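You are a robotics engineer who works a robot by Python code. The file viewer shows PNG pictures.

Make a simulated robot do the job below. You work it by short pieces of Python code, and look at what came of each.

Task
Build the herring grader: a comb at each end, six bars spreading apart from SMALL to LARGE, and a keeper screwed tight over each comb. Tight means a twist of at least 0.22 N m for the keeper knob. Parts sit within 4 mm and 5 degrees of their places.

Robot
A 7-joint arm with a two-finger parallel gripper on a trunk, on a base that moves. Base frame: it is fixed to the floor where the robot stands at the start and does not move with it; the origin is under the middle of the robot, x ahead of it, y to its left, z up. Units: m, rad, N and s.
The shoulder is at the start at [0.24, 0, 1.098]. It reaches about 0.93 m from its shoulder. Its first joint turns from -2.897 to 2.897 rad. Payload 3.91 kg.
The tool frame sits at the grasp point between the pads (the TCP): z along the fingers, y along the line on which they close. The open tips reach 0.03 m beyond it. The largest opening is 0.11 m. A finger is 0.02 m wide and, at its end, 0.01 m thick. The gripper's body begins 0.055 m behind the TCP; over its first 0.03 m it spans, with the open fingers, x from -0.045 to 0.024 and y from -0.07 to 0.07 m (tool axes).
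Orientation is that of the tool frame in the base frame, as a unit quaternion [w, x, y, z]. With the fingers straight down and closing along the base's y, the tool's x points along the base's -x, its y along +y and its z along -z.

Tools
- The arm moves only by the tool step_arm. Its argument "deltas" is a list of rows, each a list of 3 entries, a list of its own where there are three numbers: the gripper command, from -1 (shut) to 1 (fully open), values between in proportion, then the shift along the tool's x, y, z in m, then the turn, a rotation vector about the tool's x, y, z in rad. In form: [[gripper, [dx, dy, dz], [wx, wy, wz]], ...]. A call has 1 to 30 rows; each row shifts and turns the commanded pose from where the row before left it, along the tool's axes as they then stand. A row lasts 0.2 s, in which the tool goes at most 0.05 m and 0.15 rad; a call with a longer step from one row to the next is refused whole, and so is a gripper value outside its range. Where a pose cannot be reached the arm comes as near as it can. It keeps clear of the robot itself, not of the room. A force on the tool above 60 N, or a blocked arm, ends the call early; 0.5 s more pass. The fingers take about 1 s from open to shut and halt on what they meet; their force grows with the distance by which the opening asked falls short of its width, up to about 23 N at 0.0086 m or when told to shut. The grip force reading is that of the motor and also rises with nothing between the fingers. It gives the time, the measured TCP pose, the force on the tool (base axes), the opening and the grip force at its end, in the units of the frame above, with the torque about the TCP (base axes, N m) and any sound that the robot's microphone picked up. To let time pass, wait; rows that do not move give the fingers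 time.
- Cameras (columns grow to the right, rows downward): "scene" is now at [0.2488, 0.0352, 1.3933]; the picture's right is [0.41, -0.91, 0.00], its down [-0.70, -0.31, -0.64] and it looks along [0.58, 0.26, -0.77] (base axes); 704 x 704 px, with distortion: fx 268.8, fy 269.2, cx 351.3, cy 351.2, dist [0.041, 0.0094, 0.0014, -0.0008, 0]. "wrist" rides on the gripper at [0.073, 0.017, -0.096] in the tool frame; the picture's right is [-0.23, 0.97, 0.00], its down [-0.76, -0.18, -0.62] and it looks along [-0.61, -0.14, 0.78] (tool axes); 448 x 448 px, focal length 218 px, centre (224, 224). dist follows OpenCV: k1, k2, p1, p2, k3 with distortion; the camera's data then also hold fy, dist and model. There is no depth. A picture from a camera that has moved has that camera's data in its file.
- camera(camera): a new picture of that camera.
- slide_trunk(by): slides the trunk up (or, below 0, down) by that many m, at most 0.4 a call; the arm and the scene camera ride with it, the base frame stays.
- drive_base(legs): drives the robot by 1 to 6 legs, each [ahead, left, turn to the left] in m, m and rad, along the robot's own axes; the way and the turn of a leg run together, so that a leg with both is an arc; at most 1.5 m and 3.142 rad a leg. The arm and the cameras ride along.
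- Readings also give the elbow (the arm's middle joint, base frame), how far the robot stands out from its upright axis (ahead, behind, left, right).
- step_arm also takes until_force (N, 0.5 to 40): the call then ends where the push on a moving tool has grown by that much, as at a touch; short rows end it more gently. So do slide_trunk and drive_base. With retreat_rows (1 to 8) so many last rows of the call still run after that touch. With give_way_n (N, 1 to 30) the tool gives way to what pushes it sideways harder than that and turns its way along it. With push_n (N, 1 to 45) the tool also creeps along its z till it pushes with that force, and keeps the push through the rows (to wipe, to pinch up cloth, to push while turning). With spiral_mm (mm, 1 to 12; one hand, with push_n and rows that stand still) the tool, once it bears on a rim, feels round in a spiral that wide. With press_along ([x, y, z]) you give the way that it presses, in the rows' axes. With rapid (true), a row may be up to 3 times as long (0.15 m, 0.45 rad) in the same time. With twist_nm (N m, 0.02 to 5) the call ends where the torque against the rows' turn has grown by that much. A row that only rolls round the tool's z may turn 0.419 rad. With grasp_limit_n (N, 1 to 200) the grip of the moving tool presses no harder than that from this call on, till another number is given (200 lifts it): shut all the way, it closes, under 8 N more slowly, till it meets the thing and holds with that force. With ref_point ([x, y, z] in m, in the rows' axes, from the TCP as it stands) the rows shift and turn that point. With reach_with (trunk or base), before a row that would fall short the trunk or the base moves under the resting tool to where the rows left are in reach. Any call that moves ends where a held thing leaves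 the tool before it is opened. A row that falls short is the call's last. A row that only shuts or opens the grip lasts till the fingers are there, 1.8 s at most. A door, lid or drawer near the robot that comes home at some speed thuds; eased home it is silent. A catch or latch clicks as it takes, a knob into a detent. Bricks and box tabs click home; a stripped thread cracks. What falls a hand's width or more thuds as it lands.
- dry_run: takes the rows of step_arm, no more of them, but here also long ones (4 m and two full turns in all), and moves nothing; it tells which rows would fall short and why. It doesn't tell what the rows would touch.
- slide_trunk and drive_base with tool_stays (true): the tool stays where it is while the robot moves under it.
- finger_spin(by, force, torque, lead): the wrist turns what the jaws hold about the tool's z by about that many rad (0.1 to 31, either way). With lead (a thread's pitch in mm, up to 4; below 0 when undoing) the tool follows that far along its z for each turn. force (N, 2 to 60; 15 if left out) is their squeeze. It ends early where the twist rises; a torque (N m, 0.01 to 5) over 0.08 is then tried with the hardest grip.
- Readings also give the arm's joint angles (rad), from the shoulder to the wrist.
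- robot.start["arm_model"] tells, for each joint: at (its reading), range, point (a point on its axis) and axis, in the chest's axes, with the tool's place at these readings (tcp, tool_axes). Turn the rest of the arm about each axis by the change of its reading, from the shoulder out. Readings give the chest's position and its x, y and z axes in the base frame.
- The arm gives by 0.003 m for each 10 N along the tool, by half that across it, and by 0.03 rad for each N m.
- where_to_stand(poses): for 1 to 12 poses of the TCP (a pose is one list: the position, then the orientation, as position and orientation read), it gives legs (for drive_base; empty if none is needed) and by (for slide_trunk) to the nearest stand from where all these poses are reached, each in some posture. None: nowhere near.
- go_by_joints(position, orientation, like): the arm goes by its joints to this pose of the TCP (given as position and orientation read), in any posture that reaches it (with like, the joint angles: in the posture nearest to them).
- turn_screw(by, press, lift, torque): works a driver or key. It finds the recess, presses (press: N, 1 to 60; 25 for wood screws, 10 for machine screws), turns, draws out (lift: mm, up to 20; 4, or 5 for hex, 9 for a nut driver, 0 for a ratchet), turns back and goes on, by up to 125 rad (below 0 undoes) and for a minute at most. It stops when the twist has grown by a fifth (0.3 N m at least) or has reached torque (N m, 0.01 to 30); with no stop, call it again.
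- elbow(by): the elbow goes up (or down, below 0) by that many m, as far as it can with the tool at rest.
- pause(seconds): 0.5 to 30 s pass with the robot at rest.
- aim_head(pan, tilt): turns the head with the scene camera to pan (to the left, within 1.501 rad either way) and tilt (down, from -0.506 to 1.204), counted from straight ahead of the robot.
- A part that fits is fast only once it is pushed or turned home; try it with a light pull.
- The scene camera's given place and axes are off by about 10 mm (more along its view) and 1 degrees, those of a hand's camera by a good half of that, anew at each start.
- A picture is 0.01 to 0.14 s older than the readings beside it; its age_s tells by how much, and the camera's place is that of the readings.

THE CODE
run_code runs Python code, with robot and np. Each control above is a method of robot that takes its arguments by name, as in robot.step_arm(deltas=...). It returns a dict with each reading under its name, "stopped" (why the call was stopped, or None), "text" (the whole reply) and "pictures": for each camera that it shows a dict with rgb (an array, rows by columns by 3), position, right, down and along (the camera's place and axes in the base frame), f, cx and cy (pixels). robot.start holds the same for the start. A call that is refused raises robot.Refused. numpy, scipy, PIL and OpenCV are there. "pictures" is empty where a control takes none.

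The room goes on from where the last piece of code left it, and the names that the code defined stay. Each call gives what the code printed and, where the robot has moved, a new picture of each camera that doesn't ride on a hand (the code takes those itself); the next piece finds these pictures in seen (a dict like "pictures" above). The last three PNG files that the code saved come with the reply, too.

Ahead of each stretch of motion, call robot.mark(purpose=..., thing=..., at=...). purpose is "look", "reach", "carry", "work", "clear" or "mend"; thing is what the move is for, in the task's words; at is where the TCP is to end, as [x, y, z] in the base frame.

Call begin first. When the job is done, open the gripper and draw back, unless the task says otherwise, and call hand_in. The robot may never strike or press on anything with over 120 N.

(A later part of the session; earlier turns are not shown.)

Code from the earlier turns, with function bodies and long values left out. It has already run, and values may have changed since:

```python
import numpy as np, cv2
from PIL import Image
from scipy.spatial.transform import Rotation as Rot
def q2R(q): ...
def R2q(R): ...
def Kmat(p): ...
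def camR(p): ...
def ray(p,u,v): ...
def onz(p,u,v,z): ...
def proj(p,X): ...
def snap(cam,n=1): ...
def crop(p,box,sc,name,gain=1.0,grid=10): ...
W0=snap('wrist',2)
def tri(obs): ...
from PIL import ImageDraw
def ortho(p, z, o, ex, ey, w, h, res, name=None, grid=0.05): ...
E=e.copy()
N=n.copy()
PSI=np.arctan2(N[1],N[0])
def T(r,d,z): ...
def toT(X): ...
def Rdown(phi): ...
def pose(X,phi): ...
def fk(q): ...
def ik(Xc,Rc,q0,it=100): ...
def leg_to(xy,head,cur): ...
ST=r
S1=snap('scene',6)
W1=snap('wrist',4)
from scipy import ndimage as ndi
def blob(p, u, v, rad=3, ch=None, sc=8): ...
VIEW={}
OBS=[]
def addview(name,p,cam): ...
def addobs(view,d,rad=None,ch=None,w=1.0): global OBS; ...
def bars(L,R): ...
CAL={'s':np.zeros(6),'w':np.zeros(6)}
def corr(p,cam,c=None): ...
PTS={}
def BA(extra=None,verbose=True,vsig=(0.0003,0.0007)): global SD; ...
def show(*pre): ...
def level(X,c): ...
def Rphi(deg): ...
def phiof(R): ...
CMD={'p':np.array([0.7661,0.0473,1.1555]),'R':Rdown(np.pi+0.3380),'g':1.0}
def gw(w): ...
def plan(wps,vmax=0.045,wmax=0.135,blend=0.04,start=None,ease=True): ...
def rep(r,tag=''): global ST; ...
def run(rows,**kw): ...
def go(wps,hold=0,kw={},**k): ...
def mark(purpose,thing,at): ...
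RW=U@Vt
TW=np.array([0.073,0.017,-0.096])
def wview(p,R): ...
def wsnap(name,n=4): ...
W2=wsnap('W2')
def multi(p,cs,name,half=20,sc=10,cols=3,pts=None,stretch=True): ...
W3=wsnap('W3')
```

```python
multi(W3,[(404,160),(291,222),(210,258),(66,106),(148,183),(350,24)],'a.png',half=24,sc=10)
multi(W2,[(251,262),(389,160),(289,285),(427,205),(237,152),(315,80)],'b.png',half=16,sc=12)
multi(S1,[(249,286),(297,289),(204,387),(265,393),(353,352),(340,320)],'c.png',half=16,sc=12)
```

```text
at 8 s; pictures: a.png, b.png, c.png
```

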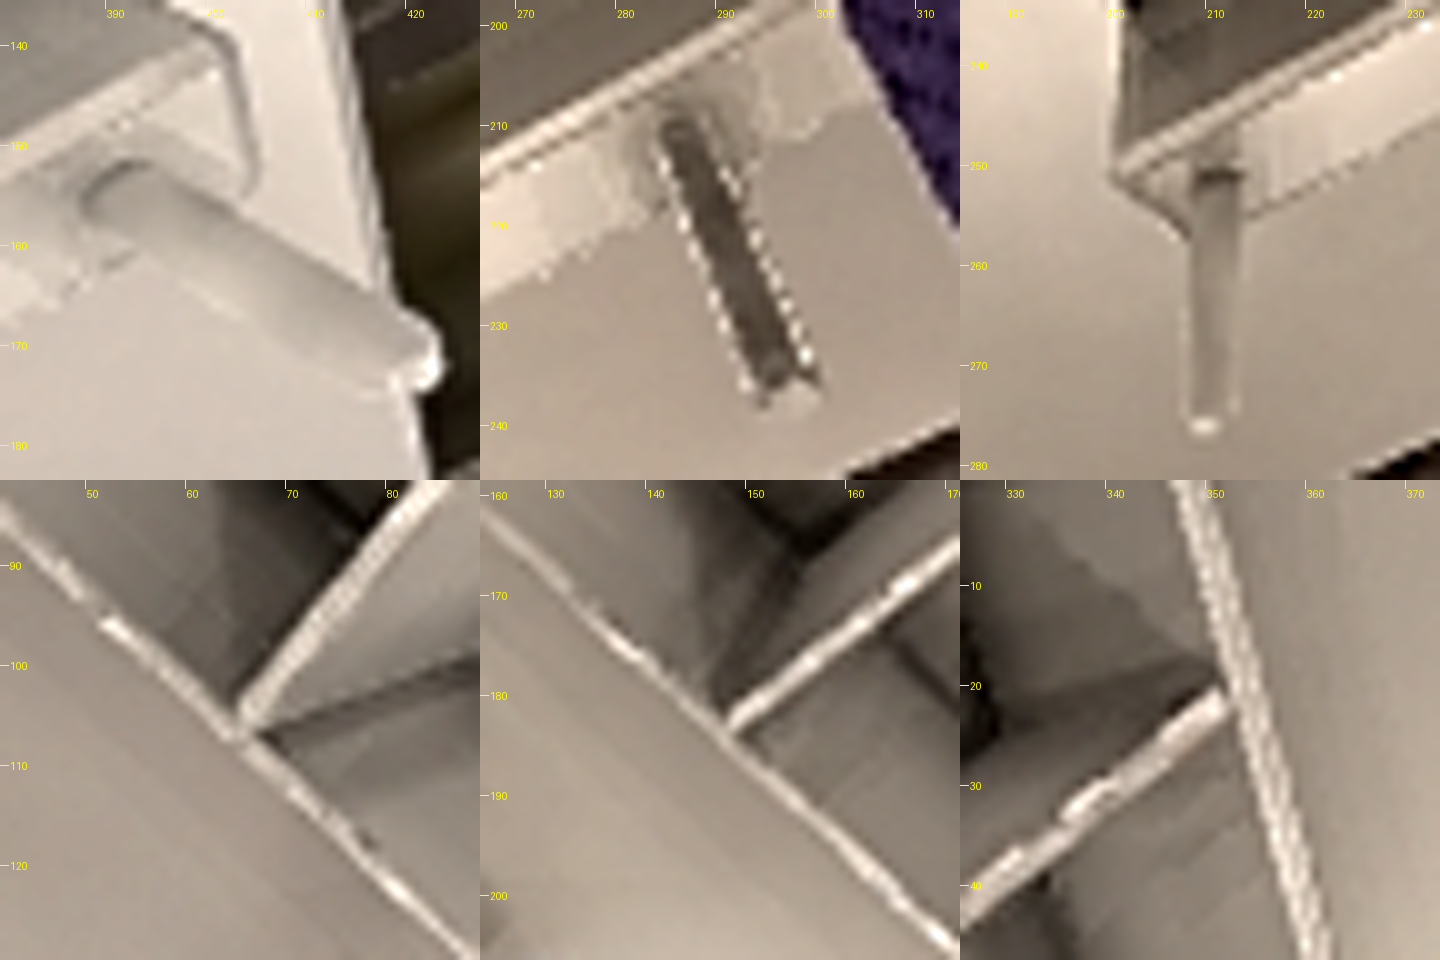

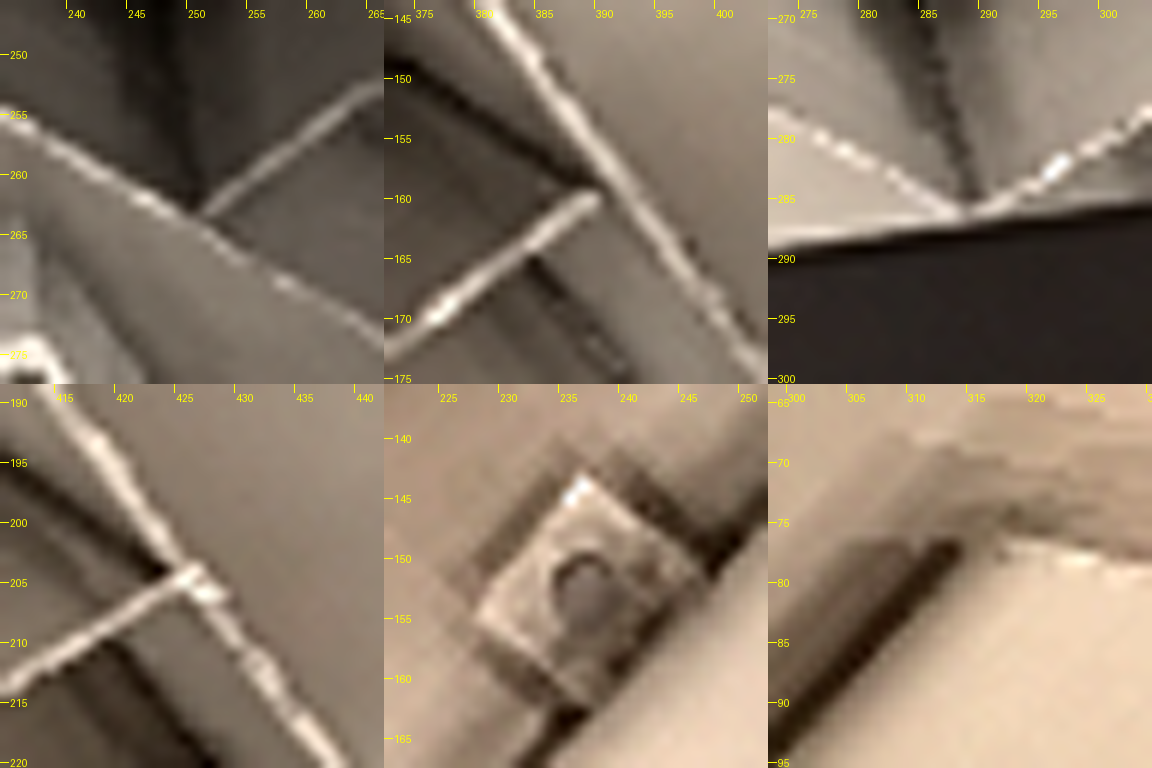

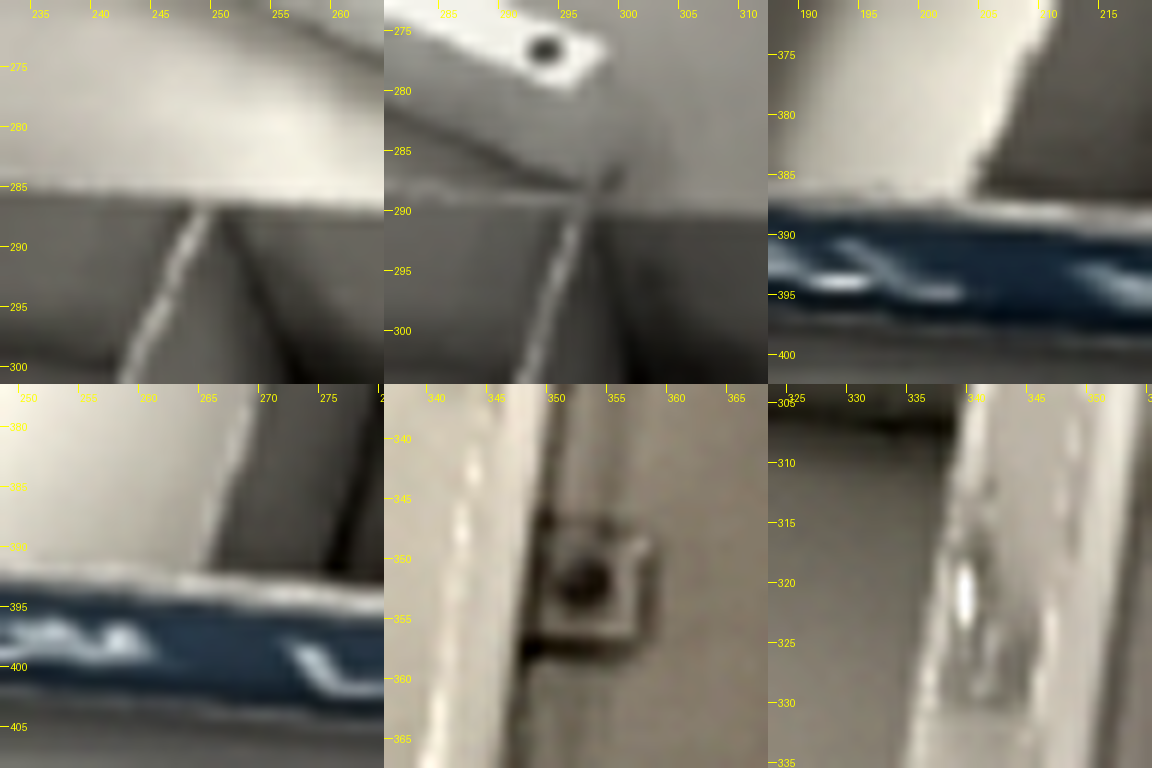

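```python
def fuse(p,st,cmd=None):
    Rt=camR(p)@RW.T;pt=np.array(p['position'])-Rt@TW
    Rq=q2R(st['orientation']);Rf=Rot.from_matrix([Rt,Rq]).mean().as_matrix()
    pf=(pt+np.array(st['position']))/2
    if cmd is not None: pf=0.7*pf+0.3*cmd
    q=dict(p);q['position']=pf+Rf@TW;q['right'],q['down'],q['along']=(Rf@RW).T;q['tcp']=pf;q['Rt']=Rf;return q
for nm,p in (('W2',W2),('W3',W3)): addview(nm,fuse(p,p['st'],p['cmd'][0]),'w')
addview('W1',fuse(W1,{'position':[0.7667,0.0471,1.1566],'orientation':[0.001,-0.168,0.986,0.0]}),'w')
def wsnap(name,n=4,usecmd=True):
    p=snap('wrist',n);p['cmd']=(CMD['p'].copy(),CMD['R'].copy());p['st']={k:v for k,v in ST.items() if k!='pictures'}
    q=fuse(p,p['st'],CMD['p'] if usecmd else None);addview(name,q,'w')
    Rt=camR(p)@RW.T;d=np.array(p['position'])-Rt@TW-CMD['p']
    print(name,'cam-cmd',(np.array([d@E,d@N,d[2]])*1000).round(1),(Rot.from_matrix(Rt@CMD['R'].T).as_rotvec()*1000).round(1));return q
addobs('W3',{'c1R':(67.3,155.5)},4);addobs('W3',{'c1L':(147.7,271.7)},2)
addobs('W3',{'pLFb':(392.5,156.3),'pLFt':(420.8,172),'pLMb':(286.3,211),'pLMt':(297,237.3),'pLBb':(211.2,252),'pLBt':(210.2,275.8)},w=.5)
addobs('W3',{'d2B':(64.2,106.5),'d1B':(147.7,183.8),'d1F':(353.3,20.6)},w=.7)
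addobs('W2',{'d2B':(250.6,263.9),'d1B':(288.6,286.6),'d1F':(426.2,204),'d2F':(391.7,158.9)},w=.7)
addobs('S1',{'d2B':(296.8,289.2),'d1B':(249.7,286),'d1F':(204.2,387.5),'d2F':(265.3,392.3)},w=.5)
addobs('S0',{'d2B':(256.5,269.2)},w=.5)
OBS=[o if not(o[0] in('S0','S1') and o[1][0]=='p') else o[:4]+(0.25,) for o in OBS]
def struct(X,c):
    r=level(X,c);s_=0.0002
    for a in 'LR':
        for b in 'FMB': r+=list((X['p%s%st'%(a,b)]-X['p%s%sb'%(a,b)])[:2]/s_)
        r+=list((X['p%sFb'%a]+X['p%sBb'%a]-2*X['p%sMb'%a])/s_)
    u=X['pRMb']-X['pLMb'];v=X['pLBb']-X['pLFb']
    r+=list((v-(X['pRBb']-X['pRFb']))/s_);r.append(u@v/np.linalg.norm(u)/s_)
    for g in (['p%s%sb'%(a,b) for a in 'LR' for b in 'FMB'],['p%s%st'%(a,b) for a in 'LR' for b in 'FB'],['pLMt','pRMt'],['d1B','d2B'],['d1F','d2F']):
        z=np.array([X[k][2] for k in g]);r+=list((z-z.mean())/s_)
    uh=u/np.linalg.norm(u)
    r+=[(X['d1B']-X['d1F'])@uh/s_,(X['d2B']-X['d2F'])@uh/s_]
    for k in ('c1','c2','k1','k2'):
        r+=list((X[k+'L']+X[k+'R']-2*X[k+'M'])[:2]/s_);r.append((np.linalg.norm(X[k+'L']-X[k+'R'])-np.linalg.norm(v))/s_)
    return r
BA(struct,vsig=(0.0008,0.001));show('p','c','d','k','n')
```

```text
S0 38 rms 0.3 [('c2M', array([-0.1,  1.1])), ('k1M', array([ 0.2, -1. ])), ('pLFb', array([-0.8, -0. ]))]
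S1 41 rms 0.29 [('pLMt', array([-0.8, -0.8])), ('pRFb', array([0., 1.])), ('pRMb', array([0.2, 0.9]))]
W1 20 rms 0.17 []
W2 20 rms 0.44 [('pRFb', array([-0.6, -0.9])), ('b3L', array([ 1. , -1.2]))]
W3 11 rms 0.41 [('pLFb', array([-0.3, -1.4]))]
scene [ -0.6  -0.6   4.5  15.6 -10.3   6.2] [1.6 2.8 3.4 1.9 2.2 2.9]
wrist [ 3.  -3.3 -4.  -2.   6.9 -0.9] [1.9 3.  3.3 1.9 2.6 2.8]
c1L [-484.3  536.1  884.8] [3.3 3.4 4. ]
c1M [-367.5  483.1  884.9] [3.  3.1 4. ]
c1R [-250.7  430.2  884.9] [2.7 2.8 4. ]
c2L [ -4.4 392.6 884.7] [2.6 2.6 4. ]
c2M [123.7 397.7 884.9] [2.7 2.6 4. ]
c2R [251.9 402.8 884.8] [2.9 2.8 4. ]
d1B [-341.9  360.3  909.4] [2.6 2.7 4. ]
d1F [-344.2   81.   909.5] [1.9 2.  4. ]
d2B [-222.5  359.1  909.5] [2.5 2.5 4. ]
d2F [-224.9   80.1  909.6] [1.8 1.8 4. ]
k1L [-150.4  525.3  863.8] [3.  3.1 4. ]
k1M [-22.2 521.8 863.6] [3. 3. 4.]
k1R [106.  518.2 863.9] [3.1 3.  4. ]
k2L [129.7 452.3 863.8] [2.9 2.8 4. ]
k2M [257.9 457.1 863.7] [3.1 2.9 4. ]
k2R [386.1 462.  863.8] [3.3 3.1 4. ]
n1 [ 11.2 195.8 877.7] [2. 2. 4.]
n2 [395.9 532.8 877.6] [3.8 3.3 4. ]
pLBb [-471.9  351.2  946.4] [2.7 2.9 3.9]
pLBt [-471.9  351.2  990.2] [2.7 2.9 3.9]
pLFb [-474.1   94.7  946.4] [2.2 2.3 3.9]
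pLFt [-474.1   94.6  990.2] [2.2 2.3 3.9]
pLMb [-473.   223.   946.4] [2.4 2.6 3.9]
pLMt [-473.   223.   996.6] [2.4 2.6 4. ]
pRBb [-92.3 348.  946.4] [2.4 2.5 3.9]
pRBt [-92.3 348.  990.2] [2.4 2.5 3.9]
pRFb [-94.6  91.6 946.5] [1.7 1.8 3.9]
pRFt [-94.5  91.6 990.2] [1.7 1.8 3.9]
pRMb [-93.4 219.8 946.4] [2.  2.1 3.9]
pRMt [-93.4 219.8 996.6] [2.  2.1 4. ]
at 8 s; pictures: none, as the robot has not moved
```

```python
multi(W0,[(132,218),(312,186)],'a.png',half=24,sc=14,cols=2)
multi(W3,[(132,218),(312,186)],'b.png',half=24,sc=14,cols=2)
def toolcam(c=None): return corr(wview(np.zeros(3),np.eye(3)),'w',c)
def ony(p,u,v,y):
    r=ray(p,u,v);o=np.array(p['position']);return o+r*(y-o[1])/r[1]
for c in (np.zeros(6),None):
    tc=toolcam(c)
    print([(ony(tc,*uv,y)*1000).round(1) for uv,y in [((302.7,173),.05515),((302.7,200),.05515),((132.5,207.5),-.05515),((144,228.5),-.05515)]])
```

```text
[array([-3.9, 55.2, 44.3]), array([-26.9,  55.2,  44.9]), array([ 12.2, -55.1,  15.3]), array([ -4.2, -55.1,  14.3])]
[array([10. , 55.2, 24.8]), array([-9.8, 55.2, 24.8]), array([ 11.6, -55.1,  21.9]), array([ -6. , -55.1,  20.9])]
at 8 s; pictures: a.png, b.png
```

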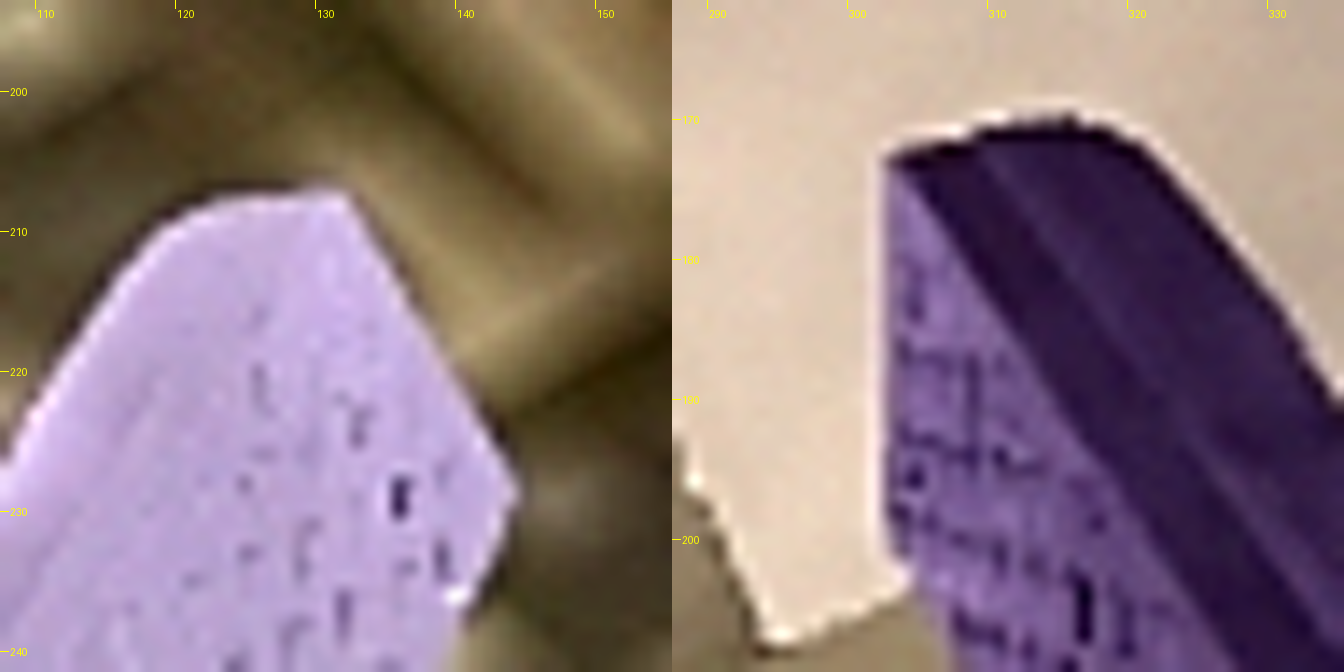

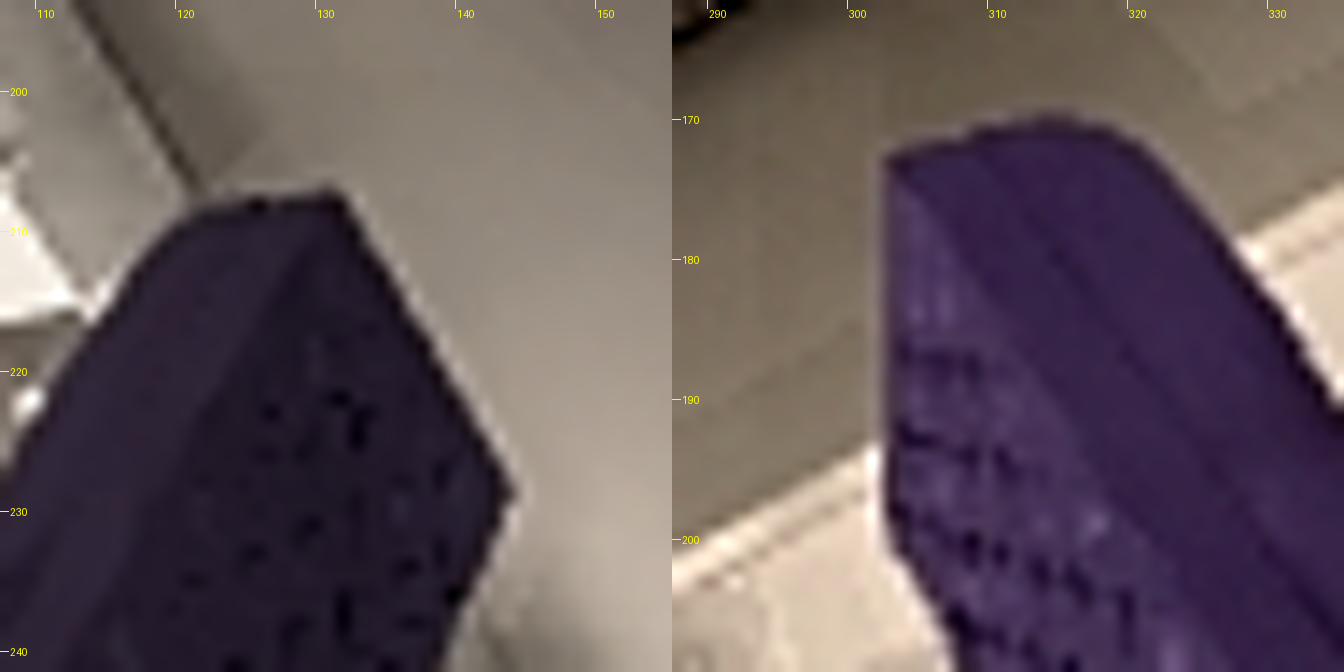

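```python
FT=[((302.6,172.7),1,.05515),((302.6,200.0),-1,.05515),((131.8,207.0),1,-.05515),((144.3,228.5),-1,-.05515)]
def finger_res(c,verbose=False):
    tc=toolcam(c);A=[];b=[]
    for uv,sx,y in FT:
        r=ray(tc,*uv);M=np.eye(3)-np.outer(r,r)
        A.append(M@np.array([[sx,0],[0,0],[0,1.]]));b.append(M@(tc['position']-np.array([0,y,0])))
    A=np.vstack(A);b=np.concatenate(b);x=np.linalg.lstsq(A,b,rcond=None)[0]
    if verbose:print('hx,z',x,'res mm',((A@x-b)*1000).round(2))
    return list((A@x-b)/0.00025)+[(x[1]-0.03)/0.0015]
def struct2(X,c): return struct(X,c)+finger_res(c['w'])
BA(struct2,vsig=(0.0008,0.001));finger_res(CAL['w'],True);show('p','c','n')
```

```text
S0 38 rms 0.3 [('c2M', array([-0.1,  1.1])), ('k1M', array([ 0.2, -1.1])), ('pLFb', array([-0.8, -0. ]))]
S1 41 rms 0.29 [('pLMt', array([-0.8, -0.8])), ('pRFb', array([-0.1,  1. ])), ('pRMb', array([0.1, 0.9]))]
W1 20 rms 0.17 []
W2 20 rms 0.43 [('pRFb', array([-0.6, -0.9])), ('b3L', array([ 1. , -1.2]))]
W3 11 rms 0.41 [('pLFb', array([-0.3, -1.4]))]
scene [ -0.7   2.3  10.   15.4 -12.3   3.4] [1.4 1.6 1.7 1.9 1.6 1.5]
wrist [ 3.9 -5.9  2.1 -1.9  9.2 -3.8] [0.3 1.  1.2 1.8 1.7 1.4]
hx,z [0.00960395 0.02891338] res mm [-0.07 -0.02 -0.03  0.16 -0.02  0.12  0.05 -0.06 -0.01 -0.18  0.09 -0.07]
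c1L [-487.6  535.7  878.1] [1.3 1.6 1.8]
c1M [-370.5  483.1  878.1] [1.1 1.3 1.8]
c1R [-253.4  430.5  878.2] [1.  1.1 1.8]
c2L [ -6.8 393.8 878. ] [1.  0.8 1.8]
c2M [121.4 399.4 878.1] [1.1 0.8 1.8]
c2R [249.7 404.9 878.1] [1.3 0.8 1.8]
n1 [  9.5 196.8 871. ] [0.7 0.7 1.8]
n2 [393.4 535.4 870.9] [2.3 1.1 1.9]
pLBb [-474.5  350.7  939.7] [1.  1.3 1.8]
pLBt [-474.6  350.7  983.6] [1.  1.4 1.8]
pLFb [-475.9   94.   939.8] [1.  1.2 1.8]
pLFt [-475.8   93.9  983.6] [1.  1.2 1.7]
pLMb [-475.2  222.4  939.7] [0.9 1.2 1.8]
pLMt [-475.2  222.4  990. ] [0.9 1.3 1.8]
pRBb [-94.6 348.9 939.7] [0.9 0.9 1.8]
pRBt [-94.6 348.8 983.5] [0.9 0.9 1.8]
pRFb [-96.   92.1 939.8] [0.7 0.7 1.8]
pRFt [-96.   92.2 983.5] [0.7 0.7 1.8]
pRMb [-95.3 220.5 939.8] [0.7 0.8 1.8]
pRMt [-95.3 220.5 990. ] [0.7 0.8 1.8]
at 8 s; pictures: none, as the robot has not moved
```

```python
def ctri(obs): return tri([(corr(*VIEW[v]),u,w) for v,u,w in obs])
X,e_=ctri([('S0',566.3,388),('W0',275,226),('W1',24.5,86.5)]);print('table corner',toT(X),e_)
X,e_=ctri([('S1',379.3,302.7),('W2',156.3,201.5),('S0',323.7,281.5)]);print('comb corner',toT(X),e_)
def phidir(v): return (np.degrees(np.arctan2(v[1],v[0])-PSI))%360
ph1=phidir(PTS['c1R']-PTS['c1L']);print(ph1)
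r=go([(T(-.35,.40,1.06),None,gw(.09)),(T(-.345,.470,1.01),Rphi(ph1),gw(.075))])
W4=wsnap('W4');crop(W4,(0,0,448,320),3,'a.png',grid=20)
print({k:proj(corr(W4,'w'),PTS[k])[0].round(1) for k in('c1L','c1M','c1R','pLBt','pLBb','k1L')})
```

```text
table corner [0.59887999 0.02061142 0.84166674] [np.float64(0.0015347688976228495), np.float64(0.0023783705115967596), np.float64(0.0008894130535088285)]
comb corner [-0.01820714  0.37982083  0.85453212] [np.float64(0.000636785736390308), np.float64(0.0009729990696758396), np.float64(0.0003427873367200838)]
245.81484194953615
 t 11.0 stop None | T [-343.7  471.1 1009.2] phi 245.63 | meas-cmd [ 1.3  1.1 -0.8] [ 0.1  2.8 -3.2] | F [0.2, -0.4, 0.0] M [-0.02, -0.01, -0.01] w 0.0748 gf 0.1 q [-0.09  1.78 -1.62  0.79  1.76 -1.68 -0.27] elb [-0.09  0.22  1.17]
    ["joints allow a turn about the tool's z of: [3.316, -2.618]"]
W4 cam-cmd [ 1.3  4.  -1.9] [ 0.4  4.9 -4.4]
{'c1L': array([244.1, 253.1]), 'c1M': array([224.8, 173.9]), 'c1R': array([186.7,  17.8]), 'pLBt': array([454.8, 240.7]), 'pLBb': array([413.7, 207.2]), 'k1L': array([  4.6, -20.1])}
at 11 s; pictures: scene, a.png
```

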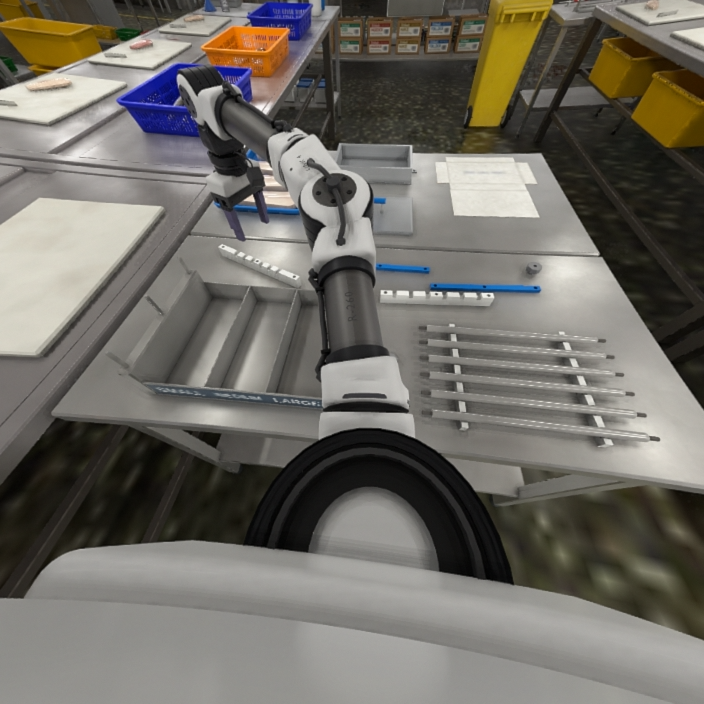

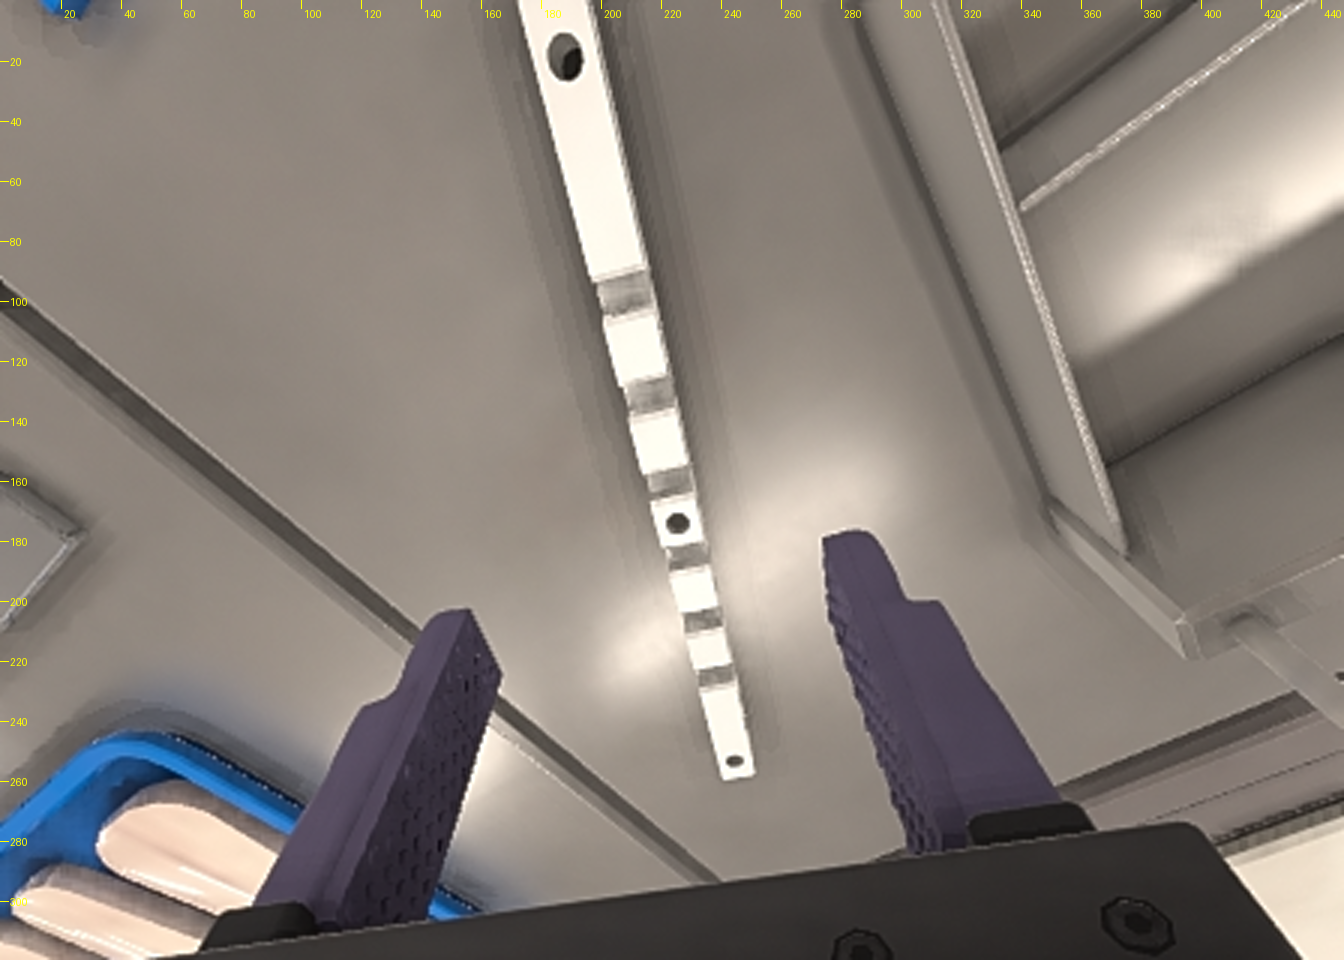

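```python
def blob2(p,u,v,rad,ch=None,frac=0.5,sc=6):
    # hole on a bright face: everything darker than the face, filled
    g=p['rgb'].astype(np.float32); g=g.mean(2) if ch is None else g[...,ch]
    R=int(rad*1.5+3);x0=int(round(u))-R;y0=int(round(v))-R
    a=cv2.resize(cv2.getRectSubPix(g,(2*R+1,2*R+1),(float(x0+R),float(y0+R))),None,fx=sc,fy=sc,interpolation=cv2.INTER_CUBIC)
    yy,xx=np.mgrid[:a.shape[0],:a.shape[1]];X=x0+(xx+.5)/sc-.5;Y=y0+(yy+.5)/sc-.5;d=np.hypot(X-u,Y-v)
    bg=np.percentile(a[(d>rad)&(d<rad+1.5)],70);ins=np.percentile(a[d<rad*.5],80)
    lab,_=ndi.label(a<bg-(bg-ins)*frac);k=ndi.binary_fill_holes(lab==lab.flat[np.argmin(d)])
    return float(X[k].mean()),float(Y[k].mean()),float(np.sqrt(k.sum()/np.pi)/sc)
b=blob2(W4,188,18.5,8.5);print(b);addobs('W4',{'c1R':b[:2]});addobs('W4',{'c1M':(225.5,174)},4.5);addobs('W4',{'c1L':(244.5,253.3)},3)
addobs('W4',{'d1B':(338.3,69.7)},w=.5);addobs('W4',{'pLBb':(414,208.5)},w=.3)
BA(struct2,vsig=(0.0008,0.001));finger_res(CAL['w'],True);show('pLM','pRM','c')
u=(PTS['c1R']-PTS['c1L']);u/=np.linalg.norm(u);v=np.array([-u[1],u[0],0])
ortho(corr(W4,'w'),PTS['c1M'][2],PTS['c1M'],u,v,0.3,0.05,0.0002,'a.png',grid=0.01)
def overlay(p,segs,name,box,sc):
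    im=crop(p,box,sc,name,grid=20);d=ImageDraw.Draw(im)
    for a,b_,col in segs:
        uv=proj(p,np.linspace(a,b_,8));d.line([((x-box[0]+.5)*sc,(y-box[1]+.5)*sc) for x,y in uv],fill=col)
    im.save(name)
def vplane(p,o,u,w,h,res,name):
    # picture of the vertical plane through o along u
    W=int(w/res);H=int(h/res);A_,B_=np.meshgrid((np.arange(W)-W/2+.5)*res,-(np.arange(H)-H/2+.5)*res)
    X=o+A_[...,None]*u+B_[...,None]*np.array([0,0,1.]);uv=proj(p,X.reshape(-1,3)).reshape(H,W,2).astype(np.float32)
    im=Image.fromarray(cv2.remap(p['rgb'],uv[...,0],uv[...,1],cv2.INTER_CUBIC));dr=ImageDraw.Draw(im)
    for k in range(-int(w/.02),int(w/.02)+1):
        X=W/2+k*.01/res;dr.line([X,0,X,10],fill=(255,255,0));dr.text((X+2,10),str(k*10),fill=(255,255,0))
    for k in range(-int(h/.01),int(h/.01)+1):
        Y=H/2-k*.005/res;dr.line([0,Y,10,Y],fill=(255,255,0));dr.text((12,Y-5),str(k*5),fill=(255,255,0))
    im.save(name)
u2=(PTS['c2R']-PTS['c2L']);u2/=np.linalg.norm(u2);v2=np.array([-u2[1],u2[0],0])
vplane(corr(*VIEW['W2']),PTS['c2M']-v2*.008,u2,.3,.1,.0002,'b.png')
vplane(corr(*VIEW['S1']),PTS['c2M']-v2*.008,u2,.3,.1,.0002,'c.png')
```

```text
(188.0006258941345, 18.59507629947544, 7.0316524127606135)
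S0 38 rms 0.3 [('c2M', array([-0.1,  1.1])), ('k1M', array([ 0.2, -1.1])), ('pLFb', array([-0.9, -0.1]))]
S1 41 rms 0.29 [('pLMt', array([-0.8, -0.8])), ('pRFb', array([-0.1,  1.1])), ('pRMb', array([0.1, 0.9]))]
W1 20 rms 0.17 []
W2 20 rms 0.44 [('pRFb', array([-0.6, -0.8])), ('b3L', array([ 1. , -1.1])), ('d1B', array([0.8, 0.3]))]
W3 11 rms 0.41 [('pLFb', array([-0.4, -1.2])), ('pLMb', array([0.4, 0.8]))]
W4 5 rms 0.28 [('pLBb', array([ 0.2, -0.8]))]
scene [ -0.8   2.4   9.8  15.2 -12.4   3. ] [1.3 1.6 1.7 1.8 1.5 1.4]
wrist [ 3.8 -5.9  2.1 -1.8  9.8 -4.2] [0.3 1.  1.2 1.7 1.6 1.3]
hx,z [0.00960522 0.02890852] res mm [-0.1  -0.02 -0.05  0.14 -0.03  0.1   0.07 -0.05  0.   -0.16  0.08 -0.06]
c1L [-488.2  535.6  877.8] [0.9 1.1 1.7]
c1M [-371.   483.   877.8] [0.7 0.9 1.7]
c1R [-253.9  430.4  878. ] [0.7 0.7 1.7]
c2L [ -7.2 393.9 877.8] [0.8 0.7 1.7]
c2M [121.1 399.5 877.9] [0.9 0.7 1.7]
c2R [249.5 405.1 877.8] [1.2 0.8 1.7]
pLMb [-475.6  222.1  939.7] [0.7 0.9 1.7]
pLMt [-475.6  222.1  989.8] [0.7 0.9 1.8]
pRMb [-95.6 220.4 939.7] [0.6 0.7 1.7]
pRMt [-95.6 220.4 989.9] [0.6 0.7 1.8]
at 11 s; pictures: a.png, b.png, c.png
```

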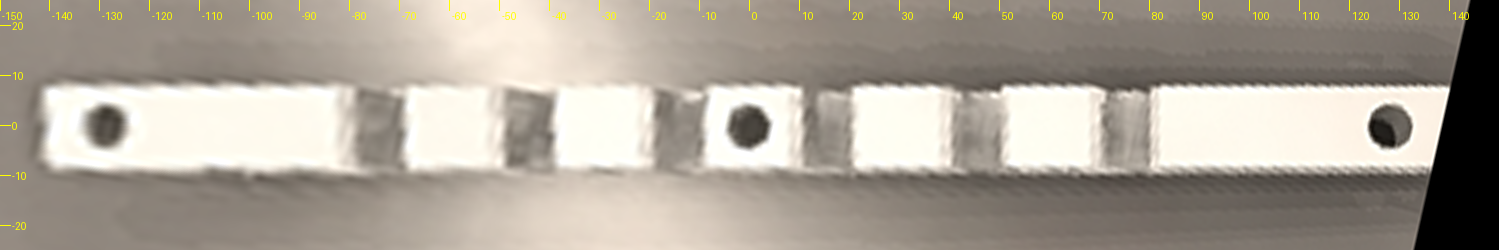

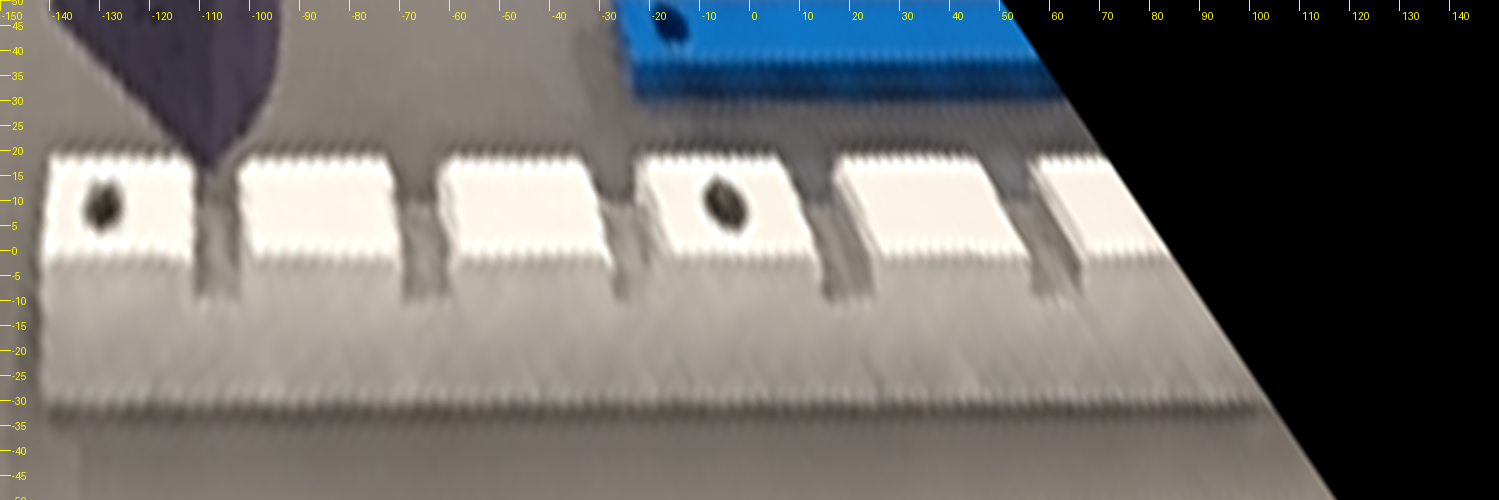

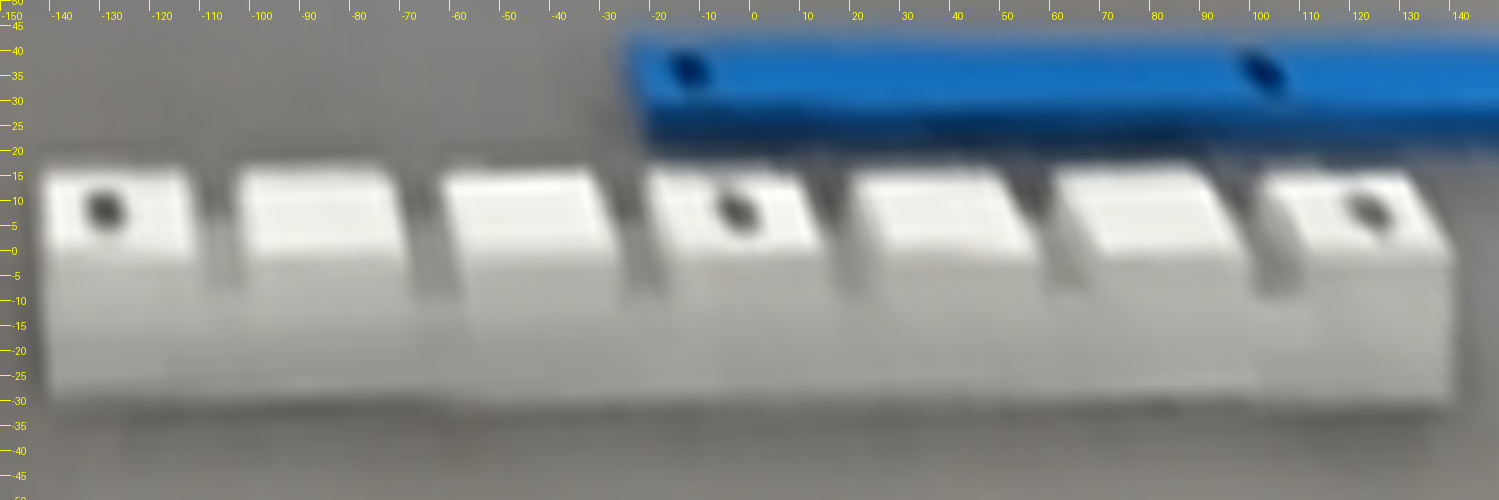

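```python
ph1=phidir(PTS['c1R']-PTS['c1L']);g=PTS['c1M'].copy();g[2]=0.886
off=-(E*0.001+N*0.0015)
up=np.array([0,0,1.])
r=go([(g+off+up*0.05,Rphi(ph1+0.2),gw(.045)),(g+off,None,gw(.04))],blend=0.03)
r=run([[-1,[0,0,0],[0,0,0]]])
W5=wsnap('W5');crop(W5,(0,0,448,320),3,'a.png',grid=20)
```

```text
t 12.5 stop None | T [-372.   482.8  888. ] phi 245.80 | meas-cmd [0.1 1.3 2. ] [ 0.   0.  -3.8] | F [-0.7, 0.1, 0.2] M [-0.01, -0.01, 0.04] w 0.0408 gf 0.0 q [-0.19  1.57 -1.64  0.64  1.63 -1.53 -0.32] elb [-0.13  0.22  1.1 ]
    ["joints allow a turn about the tool's z of: [3.316, -2.618]"]
 t 13.5 stop None | T [-371.9  483.   887.9] phi 245.80 | meas-cmd [0.1 1.5 1.9] [ 0.1  2.8 -3.8] | F [-0.3, -0.4, 0.4] M [0.0, 0.0, 0.02] w 0.0159 gf 23.0 q [-0.19  1.57 -1.64  0.65  1.63 -1.53 -0.31] elb [-0.13  0.22  1.1 ]
    ['mean force: [-0.2, -0.08, 0.21]', "joints allow a turn about the tool's z of: [3.316, -2.618]"]
W5 cam-cmd [-1.2  1.7  0.8] [ 1.9  2.2 -1.4]
at 14 s; pictures: scene, a.png
```

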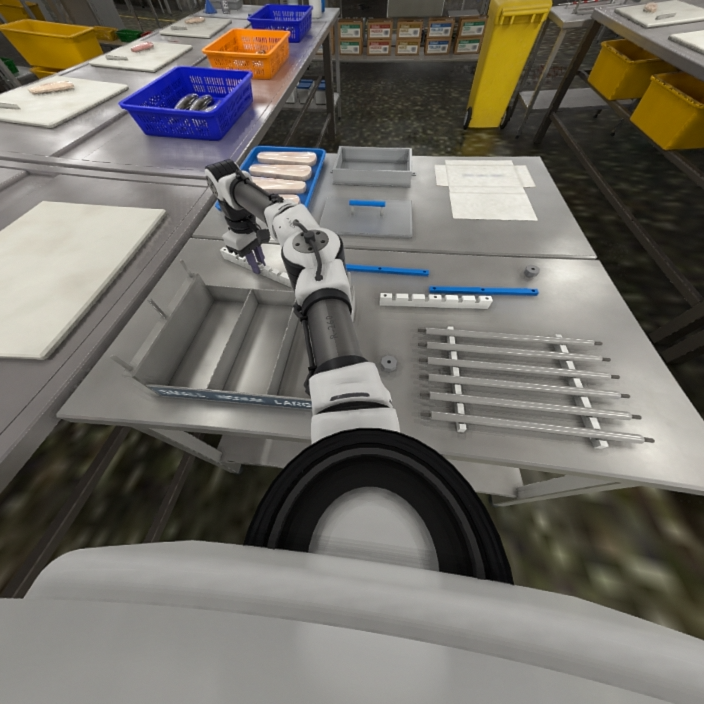

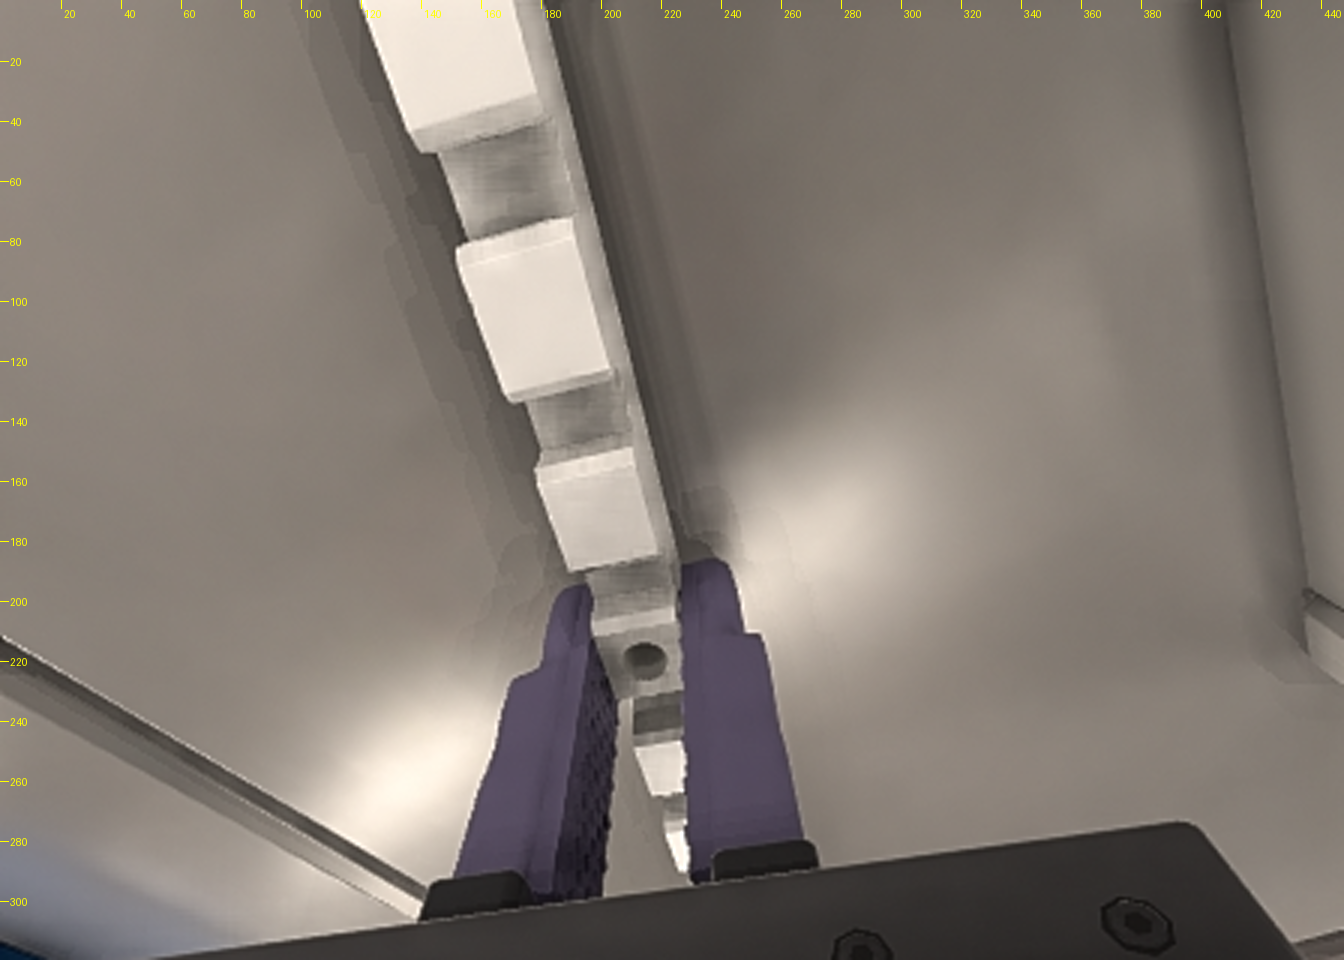

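```python
def inhand(p,z,name,w=0.2,h=0.04,res=0.000125,xc=0.02):
    tc=toolcam();tc['rgb']=p['rgb']
    W=int(w/res);H=int(h/res);A_,B_=np.meshgrid(xc+(np.arange(W)-W/2+.5)*res,(np.arange(H)-H/2+.5)*res)
    X=np.stack([A_,B_,np.full_like(A_,z)],-1);uv=proj(tc,X.reshape(-1,3)).reshape(H,W,2).astype(np.float32)
    img=cv2.remap(p['rgb'],uv[...,0],uv[...,1],cv2.INTER_CUBIC);im=Image.fromarray(img);dr=ImageDraw.Draw(im)
    for k in range(-20,21):
        X=W/2+(k*.01-xc)/res;dr.line([X,0,X,10],fill=(255,255,0));dr.text((X+2,10),str(k*10),fill=(255,255,0))
    for k in range(-10,11):
        Y=H/2+k*.005/res;dr.line([0,Y,10,Y],fill=(255,255,0));dr.text((12,Y-5),str(k*5),fill=(255,255,0))
    for y in (-.008,0,.008):
        for X in range(0,W,16): dr.line([X,H/2+y/res,X+3,H/2+y/res],fill=(255,0,0))
    im.save(name);return img
inhand(W5,0.0095,'a.png')
tc=toolcam();hb=blob2(W5,214.5,220,8,frac=.5);print(hb,onz(tc,hb[0],hb[1],0.0095)*1000)
print(ST['chest position'])
```

```text
(208.1361676904839, 222.87963412005604, 10.459086841203176) [ 0.04792384 -4.41676358  9.5       ]
[0.3252, 0.2442, 1.1061]
at 14 s; pictures: a.png
```

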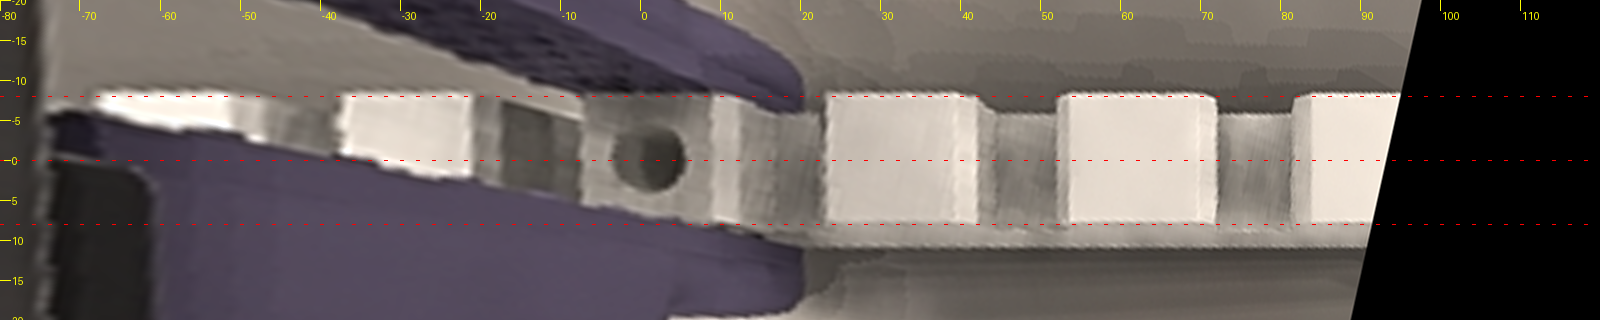

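```python
phL=phidir(PTS['pLFb']-PTS['pLBb']);print(phL)
hold=np.array([0.0016,-0.0002,0.0])
def tcp_for(X,R,z,hold): 
    p=np.array(X)-R@hold;p[2]=z;return p
hv=tcp_for(PTS['pLMb'],Rphi(phL),1.040,hold)
wps=[(T(-.368,.472,.98),Rphi(245)),(T(-.39,.39,1.06),Rphi(225)),(hv+up*0.022+N*0.02,Rphi(phL+2)),(hv,Rphi(phL))]
rows,_=plan(wps,blend=[.04,.05,.02]);d=robot.dry_run(deltas=rows);print(len(rows),d['text'])
if 'every row' in d['text']:
    mark('carry','the narrow comb',tcp_for(PTS['pLMb'],Rphi(phL),0.9785,hold))
    r=run(rows)
    W6=wsnap('W6');crop(W6,(0,0,448,320),3,'a.png',grid=20);inhand(W6,0.009,'b.png')
    S6=snap('scene',4);crop(S6,(60,220,240,400),6,'c.png')
```

```text
179.73307053032852
13 every row is in reach
 t 16.5 stop None | T [-475.9  223.5 1040.9] phi 179.92 | meas-cmd [-0.1 -0.2  0.9] [-5.9 -1.   3.2] | F [-0.1, -0.6, -1.6] M [0.0, -0.01, -0.01] w 0.0159 gf 22.4 q [-0.17  1.88 -1.54  1.42  1.87 -1.64  1.6 ] elb [-0.12  0.2   1.21]
    ["joints allow a turn about the tool's z of: [1.396, -4.538]"]
W6 cam-cmd [ 0.3  0.9 -1.2] [-2.  -1.9  5. ]
at 17 s; pictures: scene, a.png, b.png, c.png
```

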